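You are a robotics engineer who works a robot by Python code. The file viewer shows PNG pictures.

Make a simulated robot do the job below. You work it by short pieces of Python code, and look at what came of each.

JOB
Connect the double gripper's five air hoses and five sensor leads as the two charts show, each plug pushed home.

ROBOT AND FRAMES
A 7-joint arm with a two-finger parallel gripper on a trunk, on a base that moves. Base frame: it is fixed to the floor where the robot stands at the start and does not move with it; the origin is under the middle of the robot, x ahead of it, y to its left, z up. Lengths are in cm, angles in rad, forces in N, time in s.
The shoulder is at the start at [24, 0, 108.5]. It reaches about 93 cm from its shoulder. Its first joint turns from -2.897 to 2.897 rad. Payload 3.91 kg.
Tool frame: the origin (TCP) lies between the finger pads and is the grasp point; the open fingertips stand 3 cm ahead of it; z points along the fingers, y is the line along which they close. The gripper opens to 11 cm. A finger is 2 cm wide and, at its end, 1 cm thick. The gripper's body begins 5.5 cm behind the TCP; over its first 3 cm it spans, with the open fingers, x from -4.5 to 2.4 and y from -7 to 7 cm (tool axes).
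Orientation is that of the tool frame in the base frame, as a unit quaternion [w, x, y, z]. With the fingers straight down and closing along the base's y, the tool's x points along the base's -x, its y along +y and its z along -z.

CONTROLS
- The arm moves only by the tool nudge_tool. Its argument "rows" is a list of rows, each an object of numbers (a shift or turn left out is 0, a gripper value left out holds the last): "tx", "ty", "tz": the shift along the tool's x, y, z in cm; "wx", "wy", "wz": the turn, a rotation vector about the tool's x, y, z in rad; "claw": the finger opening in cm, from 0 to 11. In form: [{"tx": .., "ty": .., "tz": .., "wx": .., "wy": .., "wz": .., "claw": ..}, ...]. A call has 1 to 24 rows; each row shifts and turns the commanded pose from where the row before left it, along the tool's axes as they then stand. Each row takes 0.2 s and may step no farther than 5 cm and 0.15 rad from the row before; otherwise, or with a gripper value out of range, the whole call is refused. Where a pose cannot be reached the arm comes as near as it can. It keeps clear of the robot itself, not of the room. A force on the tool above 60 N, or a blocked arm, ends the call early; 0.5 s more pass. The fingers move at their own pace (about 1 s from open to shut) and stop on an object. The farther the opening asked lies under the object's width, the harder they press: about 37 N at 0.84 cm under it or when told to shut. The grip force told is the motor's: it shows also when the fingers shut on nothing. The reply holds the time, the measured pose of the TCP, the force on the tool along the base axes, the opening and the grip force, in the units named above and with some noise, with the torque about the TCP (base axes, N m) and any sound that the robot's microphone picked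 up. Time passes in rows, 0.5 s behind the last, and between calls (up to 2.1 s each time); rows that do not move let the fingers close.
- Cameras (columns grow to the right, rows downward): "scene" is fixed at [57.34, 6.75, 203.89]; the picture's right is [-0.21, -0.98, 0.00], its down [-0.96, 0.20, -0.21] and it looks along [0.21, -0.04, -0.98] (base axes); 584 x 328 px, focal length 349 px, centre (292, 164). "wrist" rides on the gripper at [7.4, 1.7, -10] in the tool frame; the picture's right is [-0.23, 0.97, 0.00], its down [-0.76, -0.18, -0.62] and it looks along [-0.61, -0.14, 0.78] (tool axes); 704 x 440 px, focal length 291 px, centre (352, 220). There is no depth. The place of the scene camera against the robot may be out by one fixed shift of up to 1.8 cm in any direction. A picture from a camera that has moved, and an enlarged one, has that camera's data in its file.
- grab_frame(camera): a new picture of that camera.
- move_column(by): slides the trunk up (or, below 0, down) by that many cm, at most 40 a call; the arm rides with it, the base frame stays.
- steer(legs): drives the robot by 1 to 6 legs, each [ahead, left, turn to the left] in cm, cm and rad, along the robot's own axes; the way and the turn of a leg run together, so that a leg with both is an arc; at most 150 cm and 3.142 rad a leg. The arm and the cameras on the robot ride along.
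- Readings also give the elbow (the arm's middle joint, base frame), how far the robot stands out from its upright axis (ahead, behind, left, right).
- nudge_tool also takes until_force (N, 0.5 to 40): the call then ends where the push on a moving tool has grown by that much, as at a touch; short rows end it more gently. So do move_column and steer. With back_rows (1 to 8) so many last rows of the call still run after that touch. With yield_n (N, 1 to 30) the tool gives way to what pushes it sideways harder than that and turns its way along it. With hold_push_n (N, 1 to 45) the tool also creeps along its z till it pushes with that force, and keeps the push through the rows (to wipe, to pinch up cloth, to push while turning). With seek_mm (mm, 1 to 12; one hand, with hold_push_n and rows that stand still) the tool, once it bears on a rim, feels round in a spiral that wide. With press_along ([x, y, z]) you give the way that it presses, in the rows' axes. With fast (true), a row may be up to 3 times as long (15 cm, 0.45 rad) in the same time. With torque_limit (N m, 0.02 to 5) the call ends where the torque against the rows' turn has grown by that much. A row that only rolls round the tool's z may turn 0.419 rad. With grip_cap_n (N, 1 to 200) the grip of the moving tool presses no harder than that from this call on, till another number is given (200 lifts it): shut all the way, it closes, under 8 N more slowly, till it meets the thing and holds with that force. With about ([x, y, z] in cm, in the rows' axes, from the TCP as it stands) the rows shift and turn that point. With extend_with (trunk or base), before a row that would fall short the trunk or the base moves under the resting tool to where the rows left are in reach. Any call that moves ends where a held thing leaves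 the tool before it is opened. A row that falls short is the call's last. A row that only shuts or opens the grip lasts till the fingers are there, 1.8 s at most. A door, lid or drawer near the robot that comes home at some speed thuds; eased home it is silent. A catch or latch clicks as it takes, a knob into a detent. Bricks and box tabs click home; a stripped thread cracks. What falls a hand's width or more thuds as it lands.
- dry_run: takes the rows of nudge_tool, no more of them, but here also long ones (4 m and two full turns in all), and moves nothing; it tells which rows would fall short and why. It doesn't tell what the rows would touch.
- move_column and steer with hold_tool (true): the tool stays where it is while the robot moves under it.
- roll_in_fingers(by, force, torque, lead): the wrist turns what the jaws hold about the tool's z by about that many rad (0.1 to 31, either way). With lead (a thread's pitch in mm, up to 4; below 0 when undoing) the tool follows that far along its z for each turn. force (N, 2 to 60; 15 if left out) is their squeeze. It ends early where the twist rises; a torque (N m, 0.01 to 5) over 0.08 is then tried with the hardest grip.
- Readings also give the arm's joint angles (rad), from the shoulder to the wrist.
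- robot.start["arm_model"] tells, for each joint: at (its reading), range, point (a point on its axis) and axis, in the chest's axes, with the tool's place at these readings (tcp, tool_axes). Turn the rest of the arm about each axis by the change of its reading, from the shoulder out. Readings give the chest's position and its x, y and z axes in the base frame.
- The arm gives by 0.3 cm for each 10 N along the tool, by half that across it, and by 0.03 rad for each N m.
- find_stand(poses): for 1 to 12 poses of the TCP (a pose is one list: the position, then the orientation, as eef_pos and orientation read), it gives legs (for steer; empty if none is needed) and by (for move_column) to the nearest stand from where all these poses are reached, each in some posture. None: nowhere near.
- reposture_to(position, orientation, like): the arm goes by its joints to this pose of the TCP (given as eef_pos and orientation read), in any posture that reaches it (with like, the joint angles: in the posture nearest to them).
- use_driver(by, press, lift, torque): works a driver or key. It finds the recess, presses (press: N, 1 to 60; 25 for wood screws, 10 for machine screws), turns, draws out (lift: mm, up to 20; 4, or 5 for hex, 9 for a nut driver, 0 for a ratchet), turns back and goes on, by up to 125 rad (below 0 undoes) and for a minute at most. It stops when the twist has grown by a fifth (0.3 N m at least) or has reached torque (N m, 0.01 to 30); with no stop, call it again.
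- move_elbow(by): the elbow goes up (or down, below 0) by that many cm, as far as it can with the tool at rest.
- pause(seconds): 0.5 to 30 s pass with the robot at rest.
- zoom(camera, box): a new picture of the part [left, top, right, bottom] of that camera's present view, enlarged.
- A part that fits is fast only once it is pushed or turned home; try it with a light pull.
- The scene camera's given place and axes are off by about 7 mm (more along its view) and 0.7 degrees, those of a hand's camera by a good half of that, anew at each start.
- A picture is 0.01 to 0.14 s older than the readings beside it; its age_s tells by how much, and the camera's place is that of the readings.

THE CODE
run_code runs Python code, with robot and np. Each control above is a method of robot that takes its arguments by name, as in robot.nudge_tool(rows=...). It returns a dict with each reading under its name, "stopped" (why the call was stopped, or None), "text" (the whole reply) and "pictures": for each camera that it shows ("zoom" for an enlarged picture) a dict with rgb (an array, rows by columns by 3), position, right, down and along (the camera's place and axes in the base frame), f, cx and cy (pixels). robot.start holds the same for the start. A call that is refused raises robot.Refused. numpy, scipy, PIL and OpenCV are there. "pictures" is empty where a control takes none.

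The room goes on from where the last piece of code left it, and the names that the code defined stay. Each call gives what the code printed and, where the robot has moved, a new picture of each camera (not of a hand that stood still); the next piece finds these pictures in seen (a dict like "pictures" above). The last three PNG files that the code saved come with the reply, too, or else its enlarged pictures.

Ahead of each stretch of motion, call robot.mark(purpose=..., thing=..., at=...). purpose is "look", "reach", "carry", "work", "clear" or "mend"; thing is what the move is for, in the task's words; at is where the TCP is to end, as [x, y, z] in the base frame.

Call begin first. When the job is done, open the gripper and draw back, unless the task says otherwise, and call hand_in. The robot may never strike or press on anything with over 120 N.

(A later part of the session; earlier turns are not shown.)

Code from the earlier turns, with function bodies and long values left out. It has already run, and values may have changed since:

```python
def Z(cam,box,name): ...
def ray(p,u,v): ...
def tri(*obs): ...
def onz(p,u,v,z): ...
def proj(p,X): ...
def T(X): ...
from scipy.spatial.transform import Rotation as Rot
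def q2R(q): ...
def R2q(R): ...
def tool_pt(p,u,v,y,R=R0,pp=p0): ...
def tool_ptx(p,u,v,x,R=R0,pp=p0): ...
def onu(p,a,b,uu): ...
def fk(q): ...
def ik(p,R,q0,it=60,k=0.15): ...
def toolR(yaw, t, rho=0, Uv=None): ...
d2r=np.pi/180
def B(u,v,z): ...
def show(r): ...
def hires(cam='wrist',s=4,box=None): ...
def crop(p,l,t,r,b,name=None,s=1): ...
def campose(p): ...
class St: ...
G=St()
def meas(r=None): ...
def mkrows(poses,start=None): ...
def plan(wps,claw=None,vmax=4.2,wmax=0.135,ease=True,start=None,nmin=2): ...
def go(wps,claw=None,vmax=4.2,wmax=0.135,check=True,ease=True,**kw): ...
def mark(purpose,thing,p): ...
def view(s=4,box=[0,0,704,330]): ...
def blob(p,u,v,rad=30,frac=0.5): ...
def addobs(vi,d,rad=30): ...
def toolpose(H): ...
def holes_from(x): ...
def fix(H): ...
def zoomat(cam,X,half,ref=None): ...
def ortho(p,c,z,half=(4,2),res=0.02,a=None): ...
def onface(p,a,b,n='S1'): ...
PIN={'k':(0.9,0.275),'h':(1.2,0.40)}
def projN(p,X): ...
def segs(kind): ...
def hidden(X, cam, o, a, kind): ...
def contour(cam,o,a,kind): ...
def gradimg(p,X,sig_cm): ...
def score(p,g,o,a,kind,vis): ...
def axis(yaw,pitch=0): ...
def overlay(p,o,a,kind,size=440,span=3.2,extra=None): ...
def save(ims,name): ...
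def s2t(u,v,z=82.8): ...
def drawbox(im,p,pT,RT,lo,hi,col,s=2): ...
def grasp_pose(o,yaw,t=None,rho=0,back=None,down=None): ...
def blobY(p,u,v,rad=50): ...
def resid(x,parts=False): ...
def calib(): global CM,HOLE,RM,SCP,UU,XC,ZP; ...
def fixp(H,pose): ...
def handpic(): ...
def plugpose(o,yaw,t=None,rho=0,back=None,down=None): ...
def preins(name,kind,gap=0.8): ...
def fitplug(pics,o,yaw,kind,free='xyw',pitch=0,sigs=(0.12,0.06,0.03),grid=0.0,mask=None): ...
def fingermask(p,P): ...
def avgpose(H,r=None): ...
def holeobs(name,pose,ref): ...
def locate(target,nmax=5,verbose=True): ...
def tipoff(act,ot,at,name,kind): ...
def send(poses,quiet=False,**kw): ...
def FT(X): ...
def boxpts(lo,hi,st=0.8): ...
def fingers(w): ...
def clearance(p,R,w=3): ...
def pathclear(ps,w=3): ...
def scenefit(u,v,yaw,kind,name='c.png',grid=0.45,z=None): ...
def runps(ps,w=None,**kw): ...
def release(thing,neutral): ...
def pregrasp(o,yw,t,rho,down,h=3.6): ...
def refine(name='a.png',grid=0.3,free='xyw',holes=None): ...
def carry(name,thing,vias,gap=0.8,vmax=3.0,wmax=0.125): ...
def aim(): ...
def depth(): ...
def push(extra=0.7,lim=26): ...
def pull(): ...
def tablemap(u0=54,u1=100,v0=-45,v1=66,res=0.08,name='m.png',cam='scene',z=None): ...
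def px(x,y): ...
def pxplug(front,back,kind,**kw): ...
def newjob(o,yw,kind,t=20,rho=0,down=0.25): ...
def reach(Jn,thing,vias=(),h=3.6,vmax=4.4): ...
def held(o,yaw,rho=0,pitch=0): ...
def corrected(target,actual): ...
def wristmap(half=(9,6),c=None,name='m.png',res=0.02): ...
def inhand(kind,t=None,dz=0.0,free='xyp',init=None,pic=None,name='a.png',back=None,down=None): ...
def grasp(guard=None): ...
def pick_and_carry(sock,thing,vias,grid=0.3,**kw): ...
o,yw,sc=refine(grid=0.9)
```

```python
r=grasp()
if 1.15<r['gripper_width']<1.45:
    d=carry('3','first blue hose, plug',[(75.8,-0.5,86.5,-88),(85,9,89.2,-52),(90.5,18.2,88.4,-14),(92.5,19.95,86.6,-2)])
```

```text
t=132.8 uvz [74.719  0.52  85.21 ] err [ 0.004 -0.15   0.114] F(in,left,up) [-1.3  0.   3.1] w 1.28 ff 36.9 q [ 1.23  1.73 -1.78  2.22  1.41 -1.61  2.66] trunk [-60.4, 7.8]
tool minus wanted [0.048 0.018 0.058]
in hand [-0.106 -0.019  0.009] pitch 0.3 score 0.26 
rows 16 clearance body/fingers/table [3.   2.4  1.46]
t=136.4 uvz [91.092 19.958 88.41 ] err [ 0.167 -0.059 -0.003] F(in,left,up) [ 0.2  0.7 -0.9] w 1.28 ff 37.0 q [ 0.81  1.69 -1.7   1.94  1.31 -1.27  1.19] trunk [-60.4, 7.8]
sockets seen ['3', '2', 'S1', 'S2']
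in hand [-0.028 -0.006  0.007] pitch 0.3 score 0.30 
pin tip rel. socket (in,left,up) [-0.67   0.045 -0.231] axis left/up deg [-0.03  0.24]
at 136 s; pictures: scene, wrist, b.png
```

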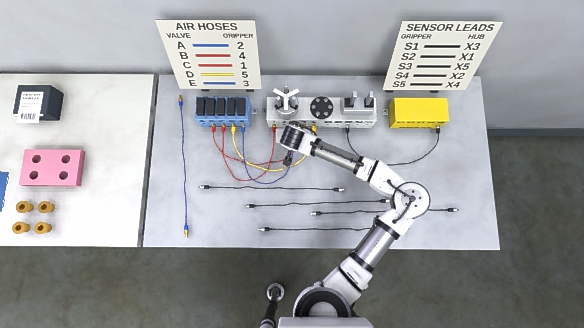

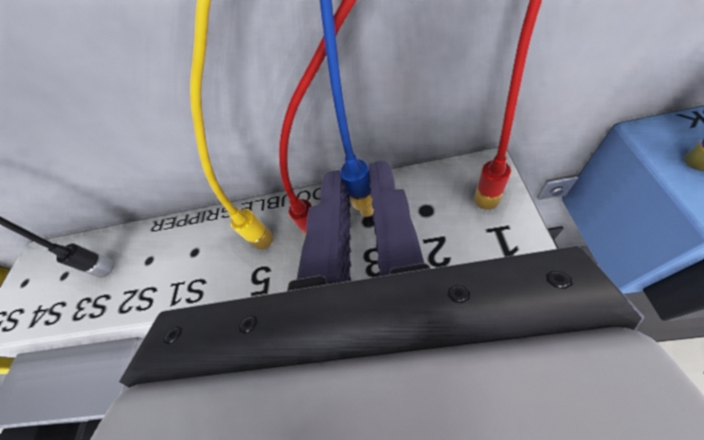

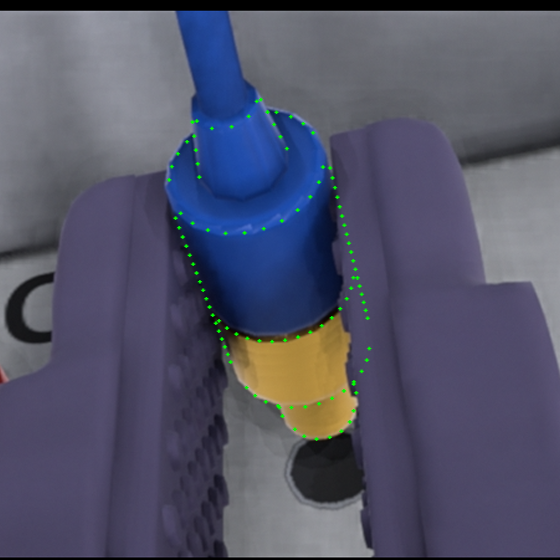

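```python
act=locate('3');save([o[3] for o in G.obs.values()],'a.png')
ref=robot.grab_frame(camera='wrist')['pictures']['wrist']
print('cam',T(toolpose(ref)[0]),'read',T(meas()[0]),'cmd',T(G.cmd[0]),'fit',T(act[0]),T(Rot.from_matrix(act[1]@G.cmd[1].T).as_rotvec()))
```

```text
sockets seen {'3': ([0.15, -0.18, 0.41], 27), '2': ([0.14, -0.16, 0.45], 48), 'S1': ([0.02, -0.17, 0.32], 48), 'S2': ([-0.0, -0.17, 0.32], 48)} 
 pose shift [-0.116  0.134 -0.096] [-0.145  0.295 -0.346] res [ 2.5 -1.5 -0.5  0.4 -0.5  0.1  0.1  0. ]
cam [91.097 19.903 88.143] read [91.092 19.958 88.41 ] cmd [90.925 20.017 88.413] fit [90.978 20.065 88.18 ] [-0.006  0.001 -0.001]
at 136 s; pictures: a.png
```

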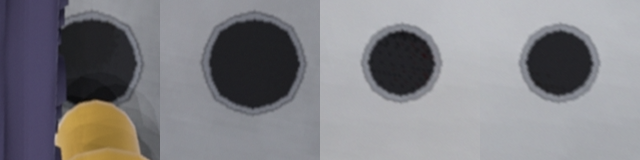

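```python
def push(extra=0.7,lim=26):
    J=G.job;L=PIN[J['kind']][0];R=G.cmd[1]
    mark('work',J['thing']+', push home in '+J['sock'],G.face+UU*L)
    d=J['d'];ss=[-0.45,-0.15]
    if np.linalg.norm(d-(d@UU)*UU)>0.16:
        send([(G.face+UU*s,R,None) for s in (-0.5,-0.3)]);d=aim();ss=[-0.12]
        if np.linalg.norm(d-(d@UU)*UU)>0.2: print('NOT ALIGNED');return False
    ss+=list(np.linspace(0.15,L+extra,6))
    r=send([(G.face+UU*s,R,None) for s in ss],until_force=lim)
    J['snap']='heard' in r['text'];J['depth']=depth();J['Fpush']=float(np.dot(r['ft_force'],UU));return J['snap'] and J['depth']>L-0.06
if push(): pull()
tablemap()
```

```text
t=137.1 uvz [91.36  19.851 88.59 ] err [ 0.065 -0.117 -0.054] F(in,left,up) [-0.1  0.7 -0.2] w 1.28 ff 36.6 q [ 0.8   1.71 -1.7   1.92  1.33 -1.26  1.19] trunk [-60.4, 7.8]
sockets seen ['2', 'S1', 'S2']
in hand [-0.027 -0.006  0.007] pitch 0.3 score 0.32 
pin tip rel. socket (in,left,up) [-0.306 -0.108  0.102] axis left/up deg [-0.133  0.24 ]
t=138.8 uvz [93.091 19.931 88.5  ] err [-0.411 -0.12  -0.042] F(in,left,up) [-16.   -2.7   1.7] w 1.28 ff 37.3 q [ 0.77  1.7  -1.7   1.85  1.35 -1.27  1.14] trunk [-60.4, 7.8]
   | heard: snap
in hand [-0.09  -0.008  0.   ] pitch 0.0 score 0.25 (free pitch -2.4 gains -0.013)
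pin tip rel. socket (in,left,up) [ 1.23  -0.003 -0.007] axis left/up deg [-0.128 -0.655]
t=139.9 uvz [92.883 19.897 88.41 ] err [ 0.292 -0.164 -0.132] F(in,left,up) [ 8.5  1.1 -0.2] w 1.28 ff 36.9 q [ 0.78  1.69 -1.7   1.88  1.32 -1.26  1.16] trunk [-60.4, 7.8]
   | mean force: [7.33, -0.46, 0.53]
in hand [-0.034 -0.005 -0.009] pitch -0.4 score 0.29 
pin tip rel. socket (in,left,up) [ 1.247 -0.002 -0.003] axis left/up deg [-0.024  0.331]
pull N 7.3 depth change 0.02
HOLDS
at 140 s; pictures: scene, wrist, b.png, m.png
```

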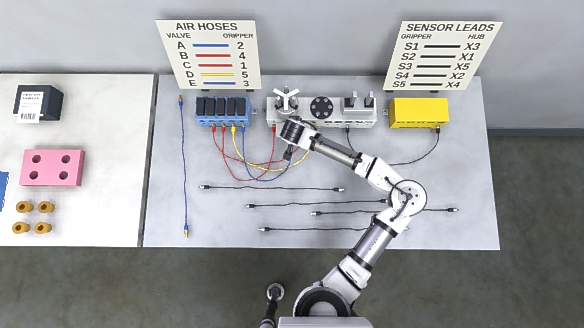

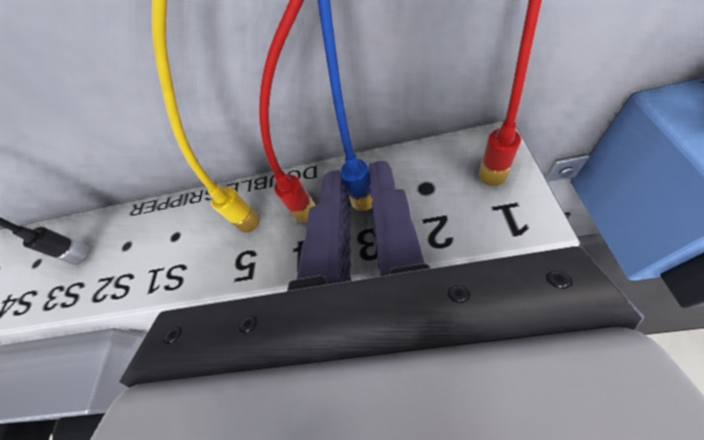

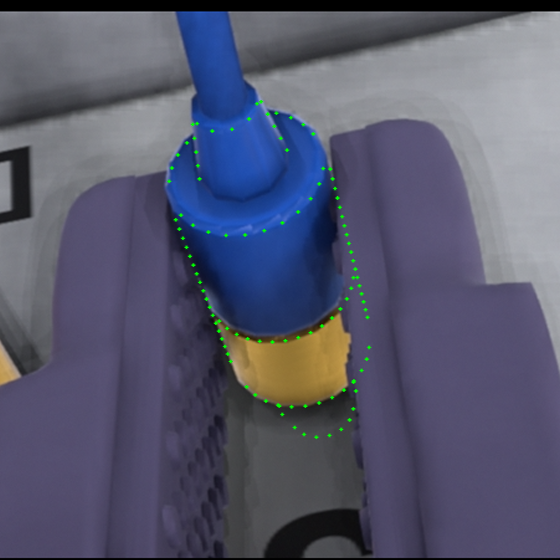

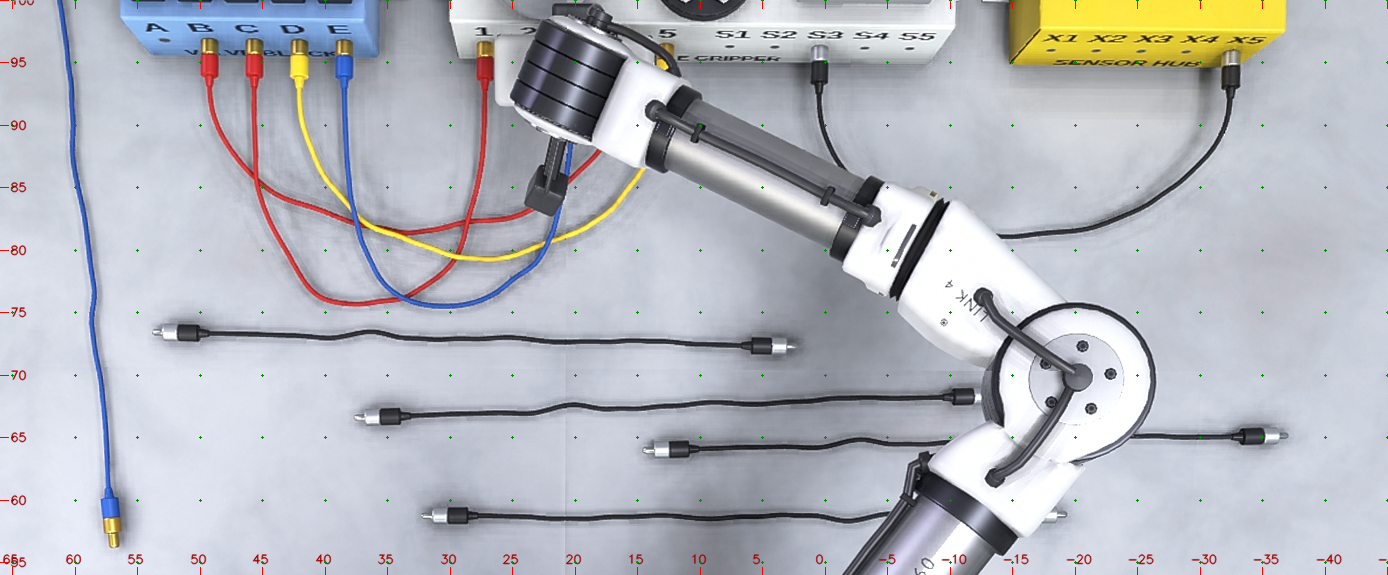

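```python
o,yw=pxplug((787,346),(752,345),'k')
reach(newjob(o,yw,'k'),'second sensor lead, right plug',[(82,15,92.5,-42)])
d=pick_and_carry('X3','second sensor lead, plug',[(72.6,1.5,85.5,-90),(75,-15,87,-75),(84,-23.5,88,-30),(90.5,-24.1,86.6,-4)],vmax=3.3)
```

```text
scene fit [72.33   3.118 82.544] -90.4 0.56
clearance at grasp [9.   9.   0.11]
t=141.5 uvz [91.388 19.765 91.4  ] err [-0.049 -0.309 -0.149] F(in,left,up) [ 0.3 -0.1  0. ] w 2.26 ff 0.2 q [ 0.81  1.74 -1.64  1.92  1.38 -1.3   1.16] trunk [-60.4, 7.8]
rows 13 clearance body/fingers/table [3.42 2.67 3.49]
t=144.5 uvz [72.305  6.909 88.53 ] err [-0.053  0.083  0.034] F(in,left,up) [ 0.  -0.2  0.5] w 2.26 ff 0.1 q [ 1.13  1.8  -1.7   2.35  1.52 -1.65  2.76] trunk [-60.4, 7.8]
wrist fit [72.311  2.888 82.544] yaw -91.1 pitch 0.0 score 0.51 moved [-0.019 -0.23   0.   ] actual-cmd [0.003 0.006 0.084]
t=146.4 uvz [72.396  5.221 84.98 ] err [ 0.04  -0.139 -0.121] F(in,left,up) [ 0.9 -0.5  0.4] w 1.26 ff 36.8 q [ 1.15  1.76 -1.8   2.33  1.41 -1.61  2.76] trunk [-60.4, 7.8]
tool minus wanted [ 0.043 -0.058 -0.05 ]
in hand [-0.254  0.003  0.065] pitch 0.0 score 0.22 (free pitch -0.1 gains -0.010)
rows 19 clearance body/fingers/table [4.98 1.97 1.55]
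t=150.7 uvz [ 91.033 -24.087  88.43 ] err [ 0.169 -0.073  0.068] F(in,left,up) [-0.  -0.3 -0.3] w 1.26 ff 37.5 q [ 1.38  1.63 -1.66  1.41  1.63 -1.14  0.04] trunk [-60.0, 8.2]
sockets seen ['X3', 'X2', 'X1']
in hand [-0.232  0.013  0.05 ] pitch -0.6 score 0.34 
pin tip rel. socket (in,left,up) [-0.641  0.029 -0.015] axis left/up deg [-0.019 -0.495]
at 151 s; pictures: scene, wrist, c.png, a.png, b.png
```

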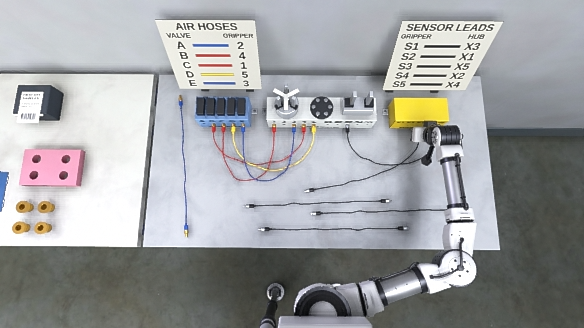

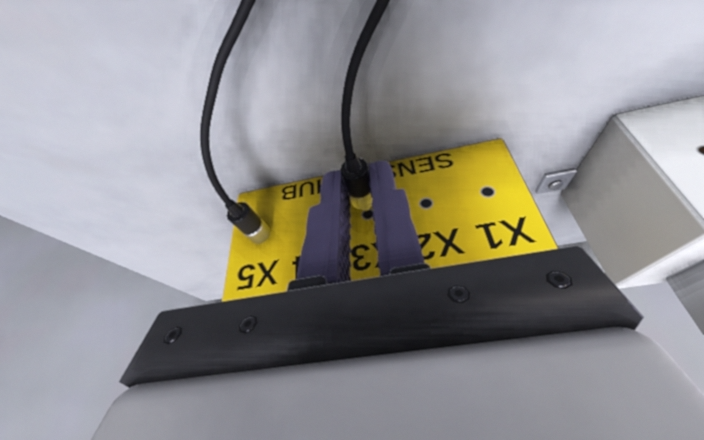

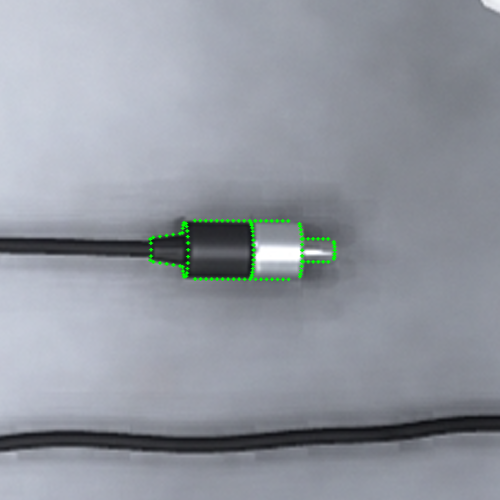

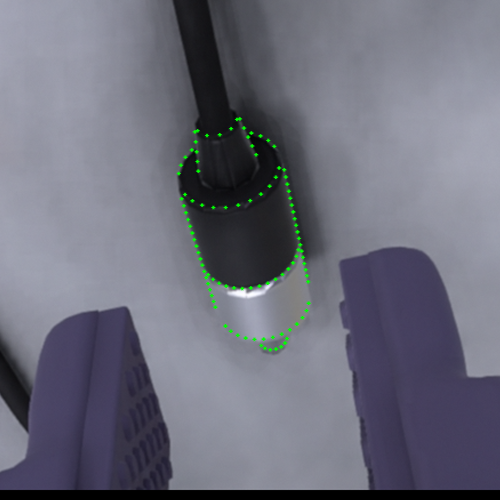

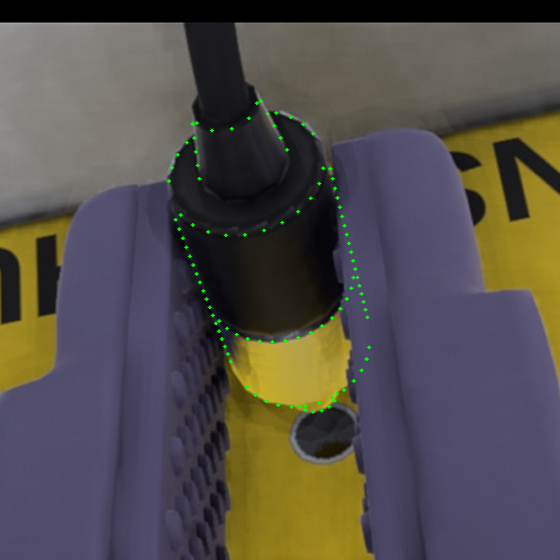

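```python
_refine=refine
def refine(**kw):
    o,yw,sc=_refine(**kw);J=G.job;o=o-0.12*axis(yw);J['fit']=(o,)+J['fit'][1:];return o,yw,sc
if push(): pull()
tablemap()
```

```text
t=152.6 uvz [ 92.597 -24.135  88.56 ] err [-0.509 -0.066  0.183] F(in,left,up) [-15.9   4.5   2. ] w 1.26 ff 36.5 q [ 1.32  1.62 -1.65  1.33  1.64 -1.17  0.01] trunk [-60.0, 8.2]
   | heard: snap
in hand [-0.235  0.016  0.043] pitch -0.9 score 0.33 
pin tip rel. socket (in,left,up) [0.875 0.031 0.043] axis left/up deg [ 0.295 -1.67 ]
t=153.4 uvz [ 92.592 -23.921  88.47 ] err [0.392 0.137 0.093] F(in,left,up) [ 4.9 -0.9  1.3] w 1.26 ff 37.1 q [ 1.34  1.62 -1.65  1.36  1.62 -1.15  0.03] trunk [-60.0, 8.2]
   | mean force: [3.87, -2.28, 1.55]
in hand [-0.235  0.013  0.046] pitch -0.8 score 0.33 
pin tip rel. socket (in,left,up) [0.875 0.031 0.055] axis left/up deg [ 0.136 -0.325]
pull N 4.3 depth change -0.00
HOLDS
at 153 s; pictures: scene, wrist, b.png, m.png
```

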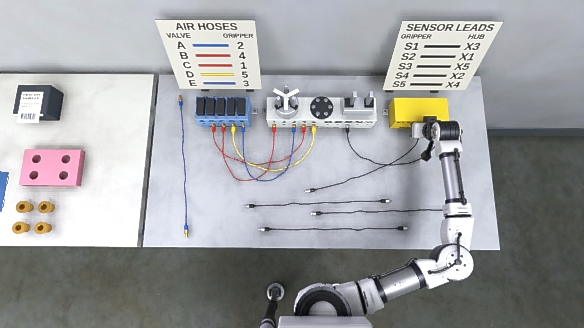

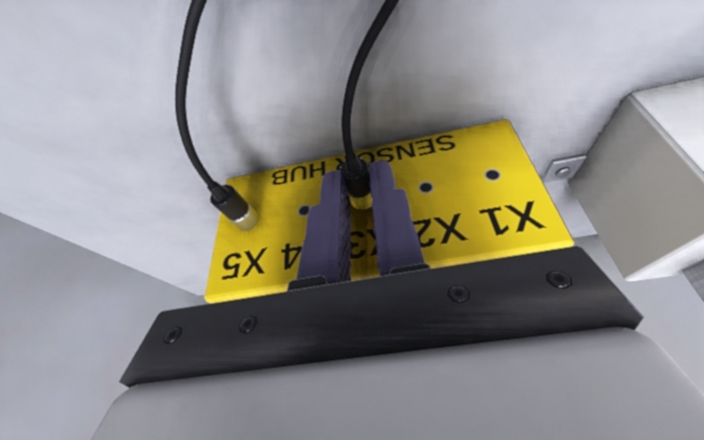

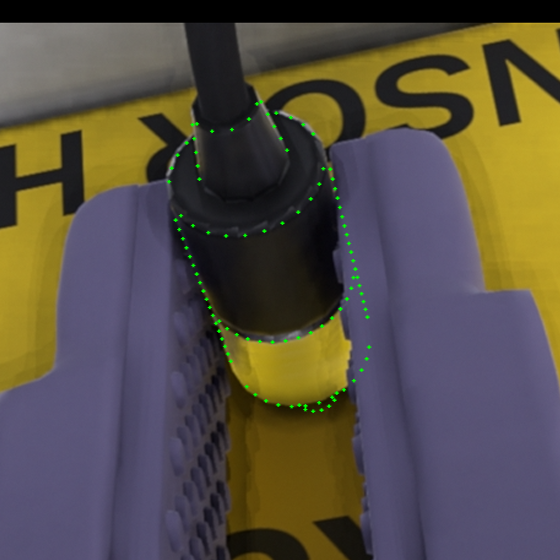

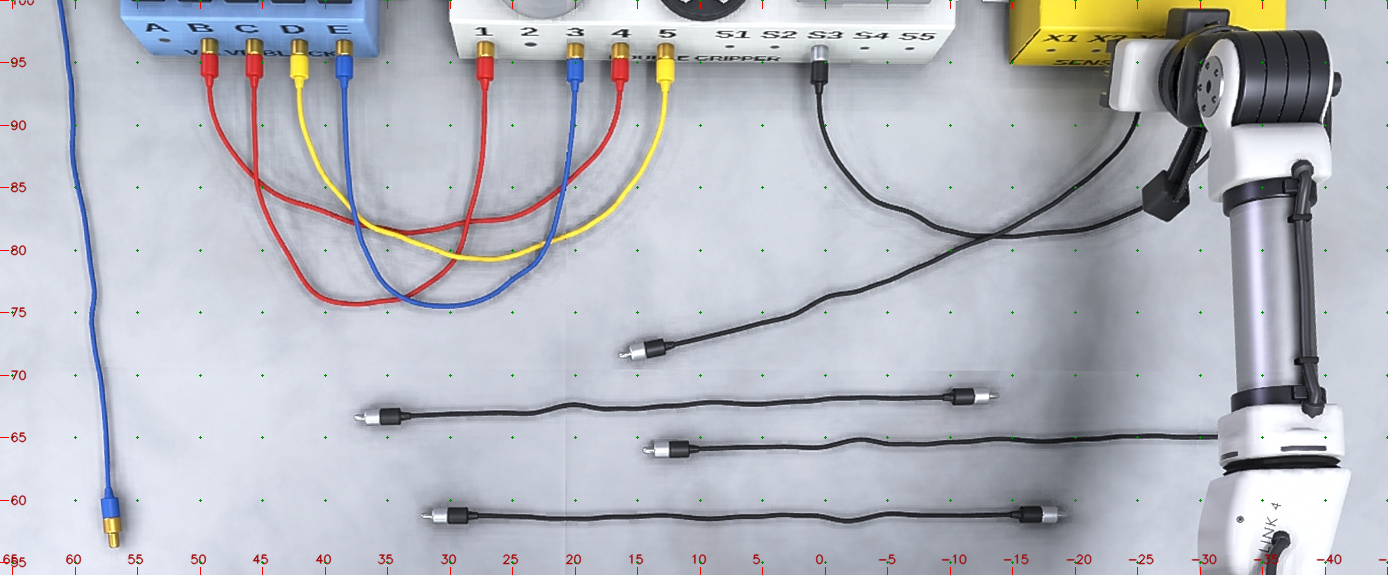

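```python
o,yw=pxplug((630,353),(665,346),'k')
reach(newjob(o,yw,'k'),'second sensor lead, left plug',[(82,-7,92.5,50)])
d=pick_and_carry('S1','second sensor lead, plug',[(72.8,14.6,86,95),(83,9.5,88,42),(90.5,7.9,86.6,5)])
```

```text
scene fit [71.689 15.587 82.544] 102.3 0.66
clearance at grasp [9.   9.   0.11]
t=154.9 uvz [ 90.91  -23.939  91.43 ] err [-0.136  0.106  0.046] F(in,left,up) [0.3 0.1 0.2] w 2.3 ff 0.1 q [ 1.38  1.67 -1.63  1.41  1.66 -1.18  0.04] trunk [-60.0, 8.2]
rows 15 clearance body/fingers/table [8.14 2.33 3.49]
t=158.3 uvz [72.414 11.807 88.48 ] err [-0.064 -0.157 -0.016] F(in,left,up) [ 0.1 -0.4 -0.4] w 2.3 ff 0.1 q [ 1.36  1.53 -1.59  2.26  1.79 -1.37 -0.91] trunk [-60.0, 8.2]
wrist fit [71.717 15.693 82.544] yaw 100.9 pitch 0.0 score 0.46 moved [0.028 0.106 0.   ] actual-cmd [-0.096 -0.072 -0.03 ]
t=160.2 uvz [72.23  13.015 85.06 ] err [-0.034 -0.171 -0.058] F(in,left,up) [-0.9 -0.5  3.2] w 1.29 ff 36.6 q [ 1.34  1.48 -1.67  2.27  1.7  -1.32 -0.87] trunk [-60.6, 7.6]
tool minus wanted [ 0.099 -0.118 -0.012]
in hand [0.142 0.006 0.037] pitch -0.2 score 0.23 
rows 17 clearance body/fingers/table [4.24 2.35 1.46]
t=164.1 uvz [90.947  7.836 88.37 ] err [ 0.106 -0.148 -0.015] F(in,left,up) [0.5 0.3 0.1] w 1.29 ff 37.0 q [ 1.08  1.63 -1.66  1.95  1.32 -1.25  0.92] trunk [-60.6, 7.6]
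sockets seen ['S1', 'S4', 'S5', '2']
in hand [0.147 0.01  0.054] pitch 0.5 score 0.31 
pin tip rel. socket (in,left,up) [-0.779 -0.031 -0.02 ] axis left/up deg [0.171 0.352]
at 164 s; pictures: scene, wrist, c.png, a.png, b.png
```

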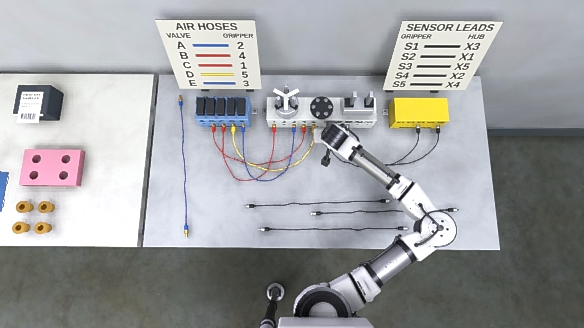

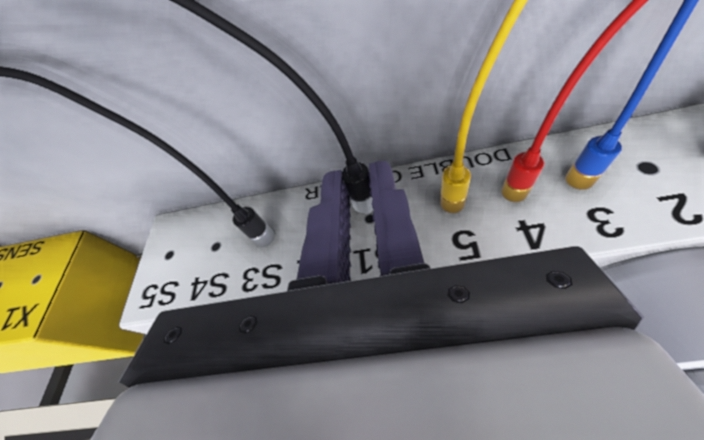

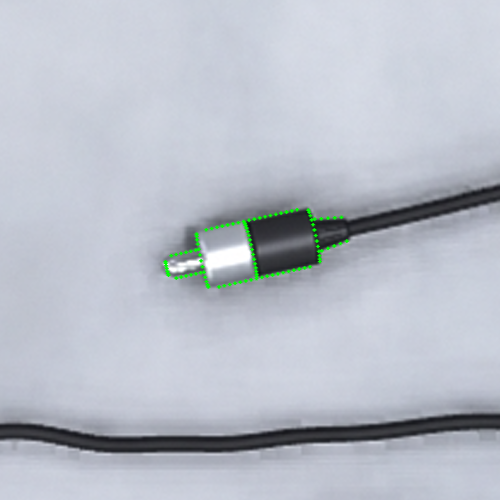

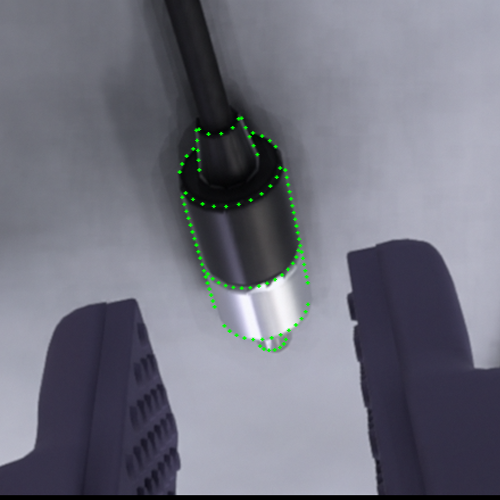

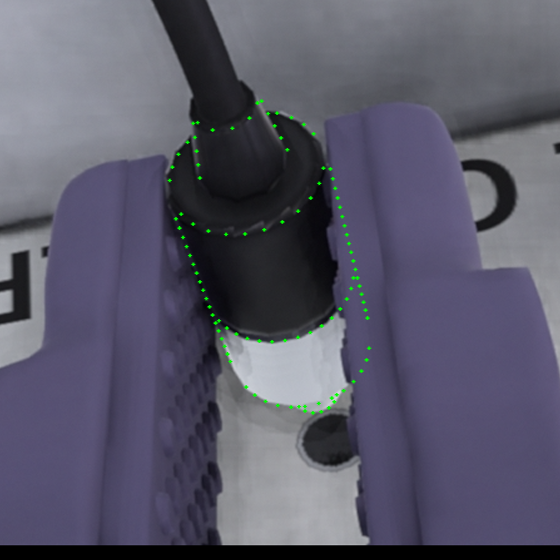

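```python
if push(): pull()
tablemap()
```

```text
t=166.0 uvz [92.596  7.868 88.51 ] err [-0.625 -0.12   0.105] F(in,left,up) [-16.   -1.    2.6] w 1.29 ff 37.0 q [ 1.04  1.62 -1.65  1.87  1.34 -1.26  0.88] trunk [-60.6, 7.6]
   | heard: snap
in hand [ 0.141 -0.003  0.041] pitch -0.0 score 0.32 
pin tip rel. socket (in,left,up) [ 0.912 -0.     0.022] axis left/up deg [ 0.123 -0.856]
t=166.9 uvz [92.502  7.97  88.49 ] err [ 0.19  -0.027  0.085] F(in,left,up) [ 4.4 -1.   0.9] w 1.29 ff 37.0 q [ 1.05  1.62 -1.65  1.89  1.31 -1.25  0.9 ] trunk [-60.6, 7.6]
   | mean force: [4.25, -1.49, 1.1]
in hand [ 0.135 -0.005  0.038] pitch -0.2 score 0.32 
pin tip rel. socket (in,left,up) [ 0.901 -0.009  0.025] axis left/up deg [0.128 0.229]
pull N 4.5 depth change -0.01
HOLDS
at 167 s; pictures: scene, wrist, b.png, m.png
```

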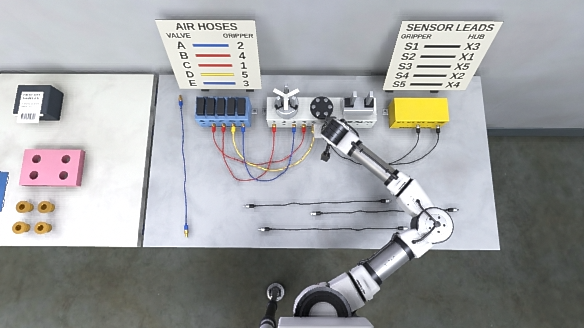

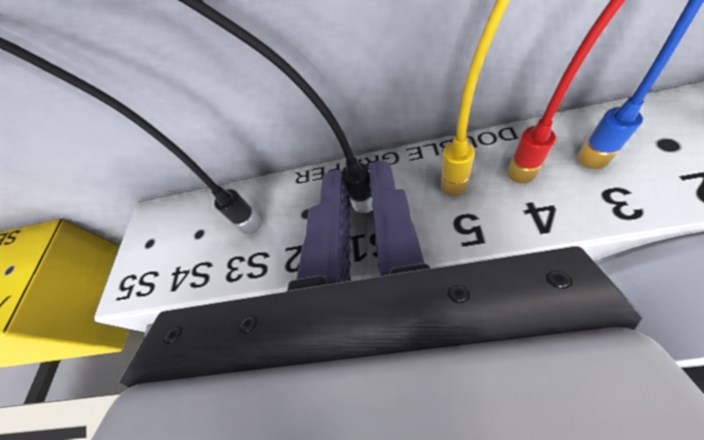

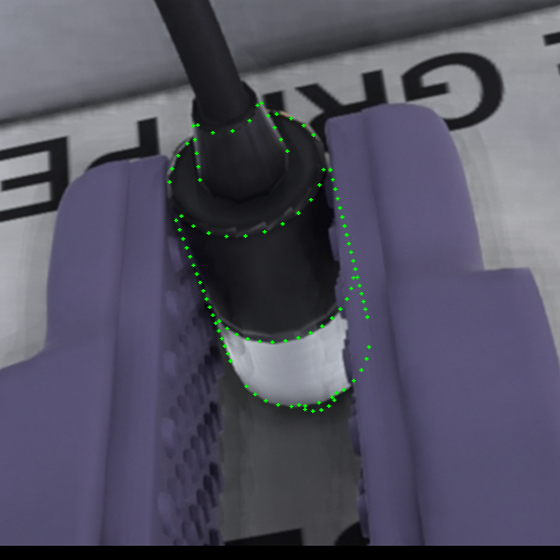

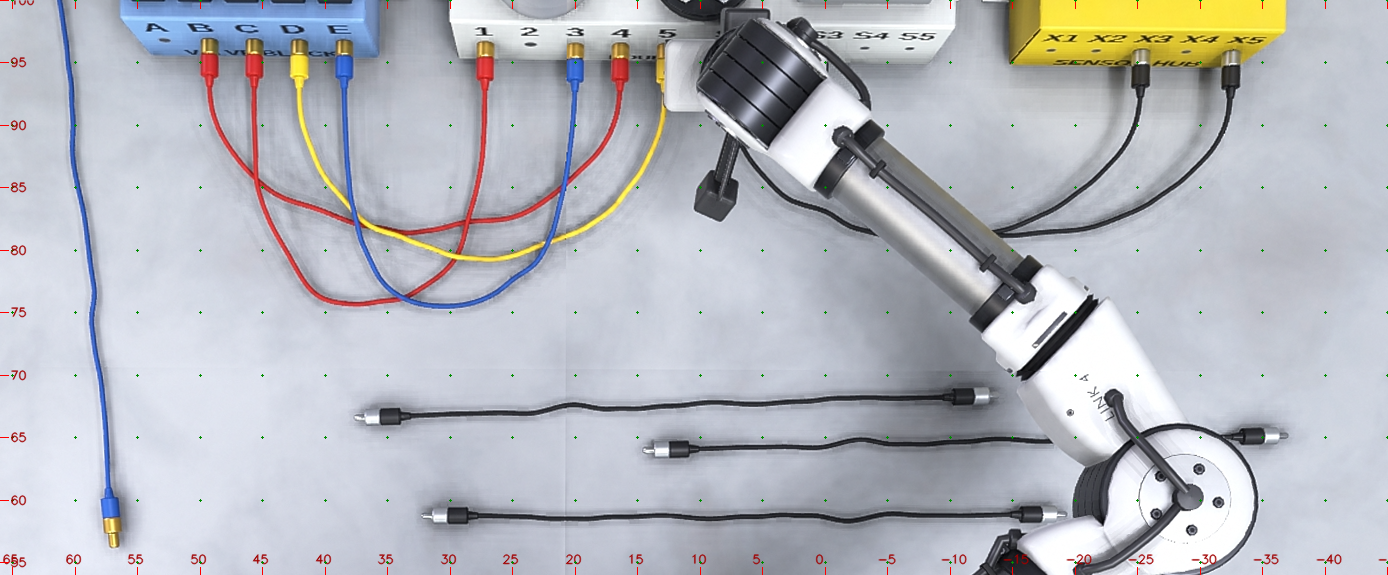

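```python
o,yw=pxplug((989,396),(954,397),'k')
reach(newjob(o,yw,'k'),'third sensor lead, right plug',[(80,0,92.5,-42)])
d=pick_and_carry('X4','third sensor lead, plug',[(68.8,-14.5,85.7,-86),(74,-24,87.5,-62),(85,-27.6,88.8,-20),(91,-27.6,87,-2)],vmax=3.3)
```

```text
scene fit [ 68.355 -13.013  82.544] -87.3 0.5
clearance at grasp [9.   9.   0.11]
t=168.4 uvz [91.057  7.992 91.54 ] err [-0.101 -0.019  0.128] F(in,left,up) [-0.4  0.8 -0.2] w 2.28 ff 0.0 q [ 1.08  1.68 -1.6   1.94  1.39 -1.28  0.9 ] trunk [-60.6, 7.6]
rows 13 clearance body/fingers/table [5.79 2.91 3.49]
t=171.4 uvz [68.138 -9.345 88.49 ] err [-0.045 -0.035 -0.006] F(in,left,up) [-1.   1.   0.3] w 2.28 ff 0.0 q [ 1.65  1.72 -1.67  2.37  1.33 -1.61  2.24] trunk [-60.6, 7.6]
wrist fit [ 68.353 -13.097  82.544] yaw -88.0 pitch 0.0 score 0.49 moved [-0.002 -0.083  0.   ] actual-cmd [ 0.029 -0.055  0.069]
t=173.1 uvz [ 68.292 -10.559  85.08 ] err [ 0.048 -0.09  -0.023] F(in,left,up) [ 0.2  0.  -0.3] w 1.31 ff 36.9 q [ 1.65  1.68 -1.77  2.33  1.23 -1.57  2.23] trunk [-60.6, 7.6]
tool minus wanted [ 0.082 -0.076  0.025]
in hand [ 0.062 -0.005  0.02 ] pitch 0.0 score 0.22 (free pitch 0.2 gains -0.004)
rows 15 clearance body/fingers/table [5.13 2.28 1.67]
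t=176.7 uvz [ 90.83  -27.575  88.58 ] err [ 0.321 -0.072  0.172] F(in,left,up) [-0.6  0.2 -0.3] w 1.3 ff 36.8 q [ 1.37  1.56 -1.57  1.31  1.58 -1.22 -0.07] trunk [-60.0, 8.2]
sockets seen ['X4', 'X2', 'X1']
in hand [0.074 0.002 0.021] pitch 0.1 score 0.34 
pin tip rel. socket (in,left,up) [-0.556  0.042  0.079] axis left/up deg [ 0.217 -0.096]
at 177 s; pictures: scene, wrist, c.png, a.png, b.png
```

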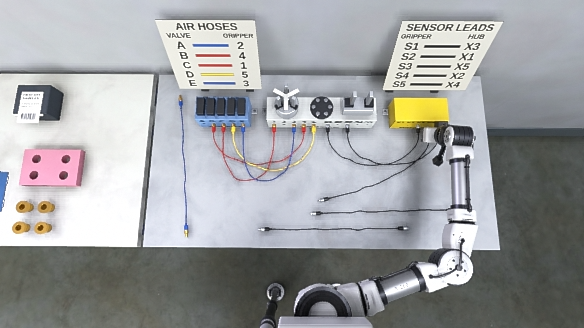

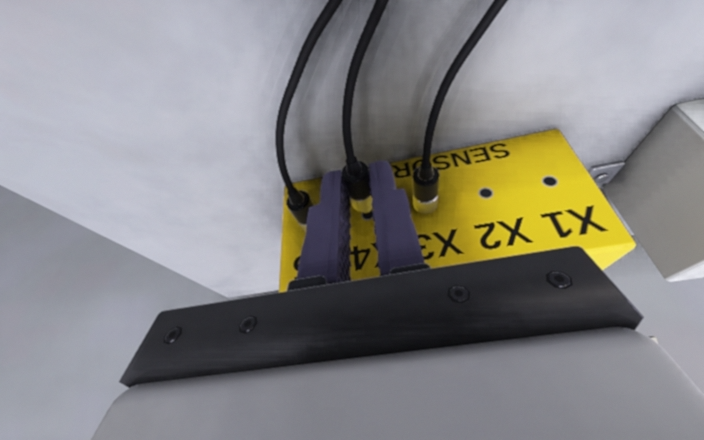

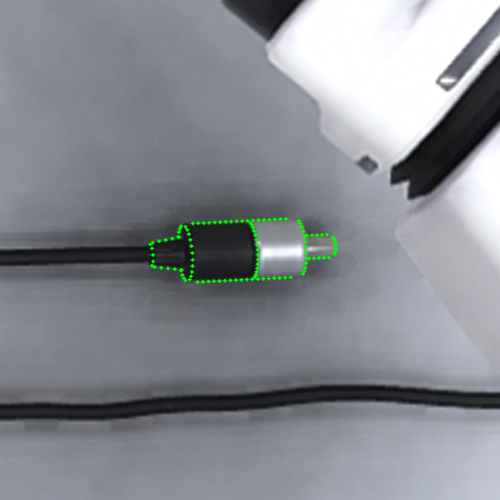

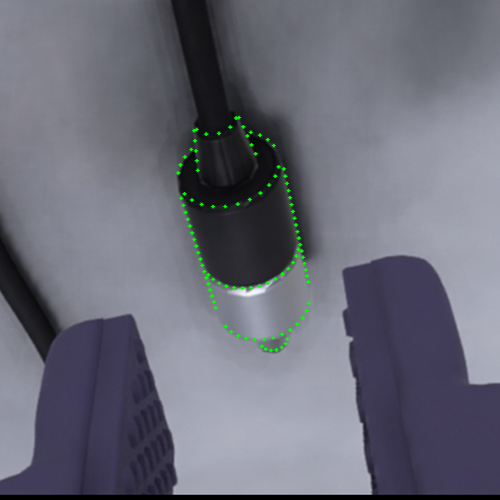

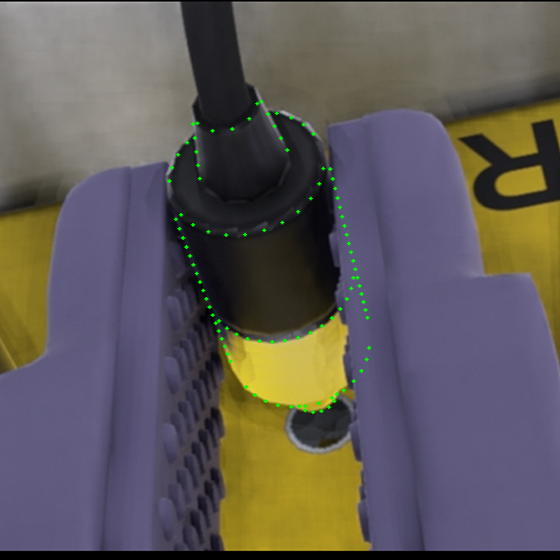

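```python
if push(): pull()
tablemap()
```

```text
t=178.6 uvz [ 92.251 -27.622  88.54 ] err [-0.414 -0.053  0.212] F(in,left,up) [-12.7   4.4   0.4] w 1.3 ff 36.5 q [ 1.31  1.55 -1.57  1.22  1.58 -1.24 -0.1 ] trunk [-60.0, 8.2]
   | heard: snap
in hand [0.069 0.006 0.012] pitch -0.3 score 0.34 
pin tip rel. socket (in,left,up) [0.916 0.002 0.03 ] axis left/up deg [ 0.313 -1.107]
t=179.4 uvz [ 92.207 -27.61   88.49 ] err [ 0.32  -0.05   0.162] F(in,left,up) [5.2 2.4 1. ] w 1.3 ff 37.0 q [ 1.33  1.57 -1.59  1.25  1.61 -1.2  -0.09] trunk [-60.0, 8.2]
   | mean force: [4.24, 0.34, 0.66]
in hand [0.069 0.004 0.015] pitch -0.2 score 0.34 
pin tip rel. socket (in,left,up) [0.917 0.001 0.038] axis left/up deg [ 0.309 -0.027]
pull N 4.1 depth change 0.00
HOLDS
at 179 s; pictures: scene, wrist, b.png, m.png
```

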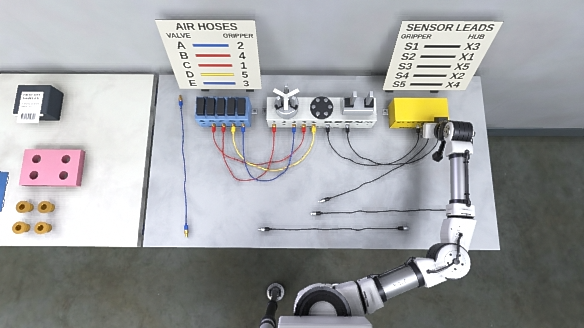

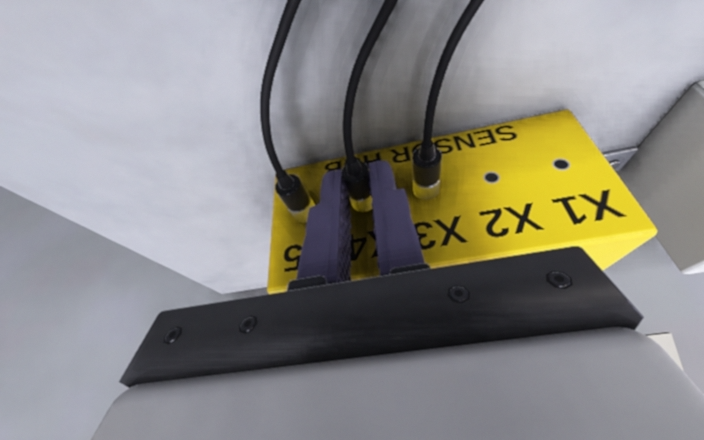

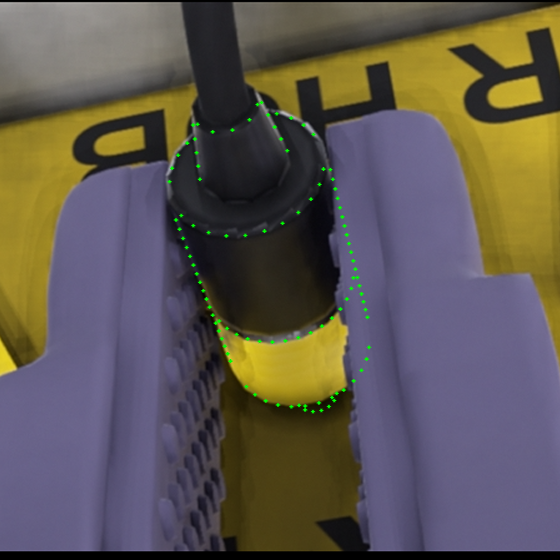

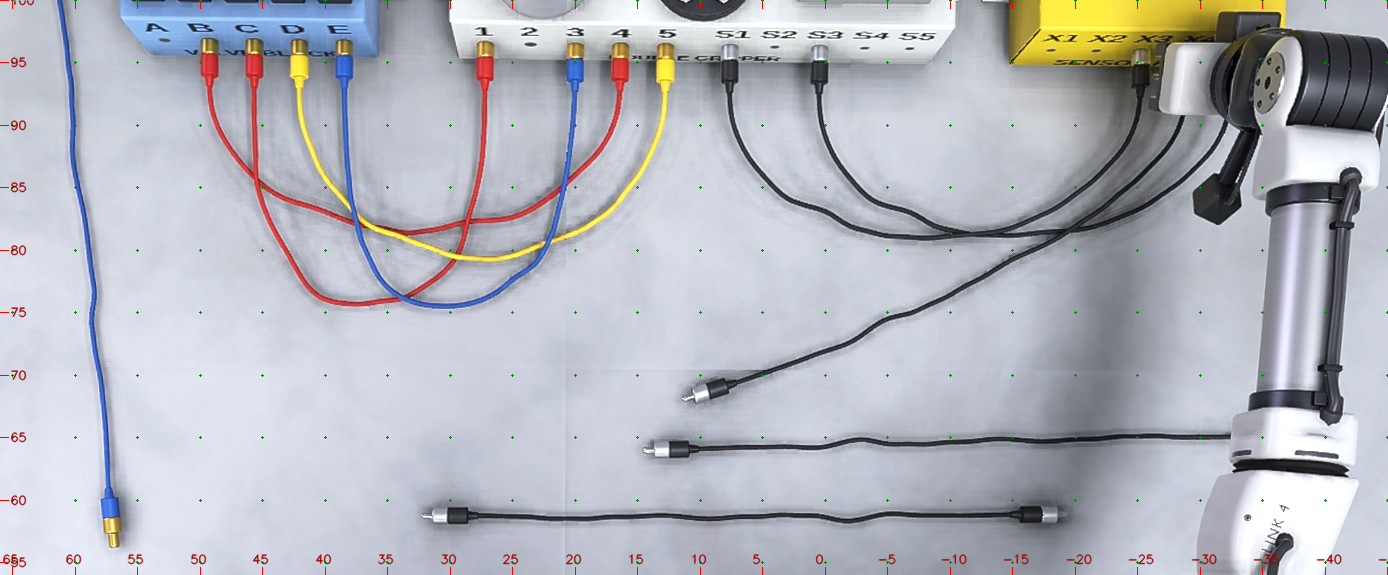

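```python
o,yw=pxplug((694,396),(728,385),'k')
reach(newjob(o,yw,'k'),'third sensor lead, left plug',[(80,-11,92.5,52)])
d=pick_and_carry('S5','third sensor lead, plug',[(69.4,9.4,86,100),(81,0,88.3,48),(90.5,-5.9,86.9,5)])
```

```text
scene fit [68.304 10.545 82.544] 107.8 0.61
clearance at grasp [9.   9.   0.11]
t=180.9 uvz [ 90.707 -27.621  91.29 ] err [-0.026 -0.074 -0.045] F(in,left,up) [ 0.1  0.9 -0.2] w 2.28 ff 0.1 q [ 1.38  1.6  -1.55  1.3   1.62 -1.25 -0.08] trunk [-60.0, 8.2]
rows 16 clearance body/fingers/table [8.25 2.71 3.49]
t=184.5 uvz [69.509  7.033 88.43 ] err [ 0.074  0.018 -0.066] F(in,left,up) [-0.3  0.2 -0.3] w 2.28 ff 0.0 q [ 1.51  1.48 -1.55  2.29  1.83 -1.49 -1.11] trunk [-60.0, 8.2]
wrist fit [68.24  10.58  82.544] yaw 108.2 pitch 0.0 score 0.47 moved [-0.064  0.034  0.   ] actual-cmd [ 0.097  0.065 -0.082]
t=186.3 uvz [69.036  7.914 85.26 ] err [ 0.042 -0.16   0.134] F(in,left,up) [ 1.3  0.1 -0.4] w 1.25 ff 37.3 q [ 1.51  1.44 -1.64  2.31  1.74 -1.46 -1.11] trunk [-60.0, 8.2]
tool minus wanted [-0.034 -0.15   0.142]
in hand [ 0.121 -0.009 -0.05 ] pitch 0.0 score 0.22 (free pitch -2.2 gains 0.011)
rows 17 clearance body/fingers/table [3.35 2.33 1.54]
t=190.1 uvz [90.861 -6.114 88.49 ] err [ 0.158 -0.111  0.018] F(in,left,up) [-0.2 -0.8 -0.5] w 1.26 ff 37.6 q [ 1.3   1.58 -1.6   1.82  1.39 -1.24  0.56] trunk [-60.0, 8.2]
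sockets seen ['S5', 'S4', 'S2', 'X1', 'X2']
in hand [ 0.124 -0.003 -0.049] pitch 0.1 score 0.30 
pin tip rel. socket (in,left,up) [-0.707  0.069 -0.034] axis left/up deg [-0.041 -0.05 ]
at 190 s; pictures: scene, wrist, c.png, a.png, b.png
```

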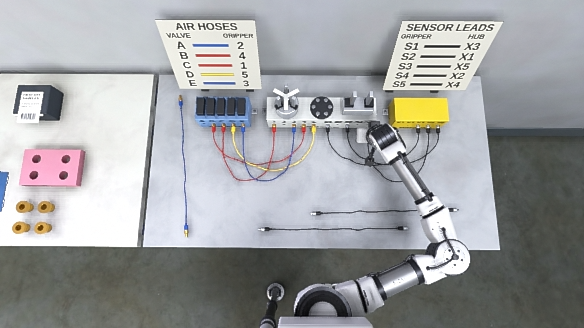

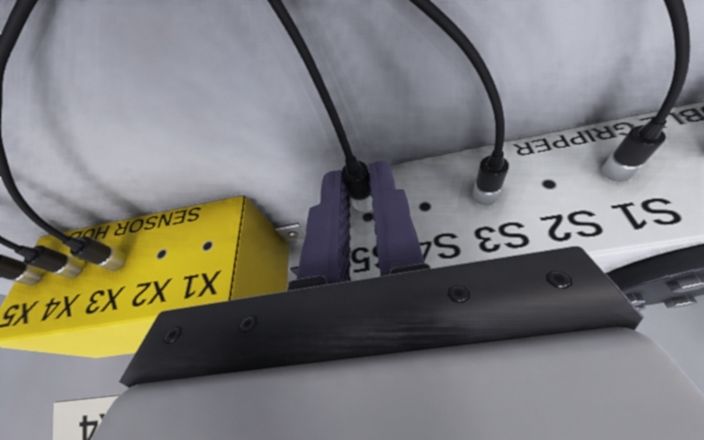

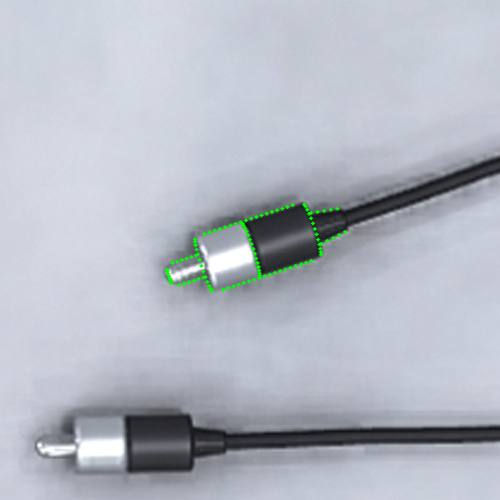

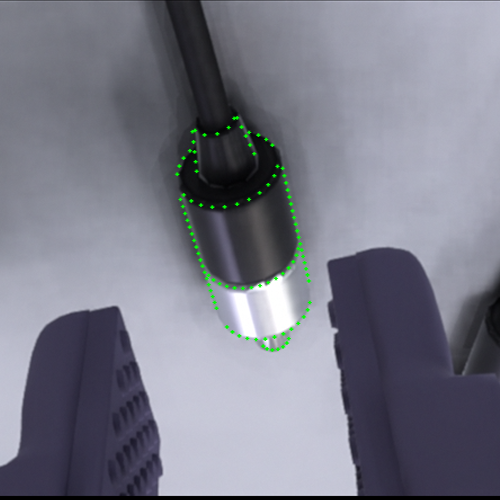

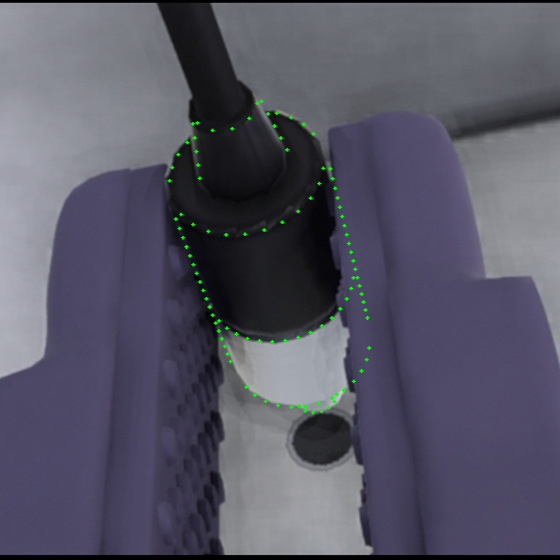

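```python
if push(): pull()
tablemap()
```

```text
t=192.0 uvz [92.562 -6.183 88.56 ] err [-0.446 -0.086  0.054] F(in,left,up) [-15.    2.8   1.9] w 1.26 ff 36.8 q [ 1.25  1.59 -1.6   1.74  1.41 -1.24  0.52] trunk [-60.0, 8.2]
   | heard: snap
in hand [ 0.122 -0.    -0.05 ] pitch 0.0 score 0.31 (free pitch -0.1 gains -0.000)
pin tip rel. socket (in,left,up) [ 0.928 -0.023  0.019] axis left/up deg [ 0.197 -0.799]
t=193.1 uvz [92.451 -6.094 88.55 ] err [ 0.312 -0.006  0.044] F(in,left,up) [ 9.4  2.  -0.7] w 1.26 ff 37.3 q [ 1.26  1.58 -1.6   1.76  1.4  -1.23  0.53] trunk [-60.0, 8.2]
   | mean force: [6.2, 0.87, -0.89]
in hand [ 0.123 -0.    -0.05 ] pitch 0.0 score 0.31 (free pitch -0.5 gains -0.002)
pin tip rel. socket (in,left,up) [ 0.926 -0.021  0.031] axis left/up deg [0.235 0.406]
pull N 5.9 depth change -0.00
HOLDS
at 193 s; pictures: scene, wrist, b.png, m.png
```

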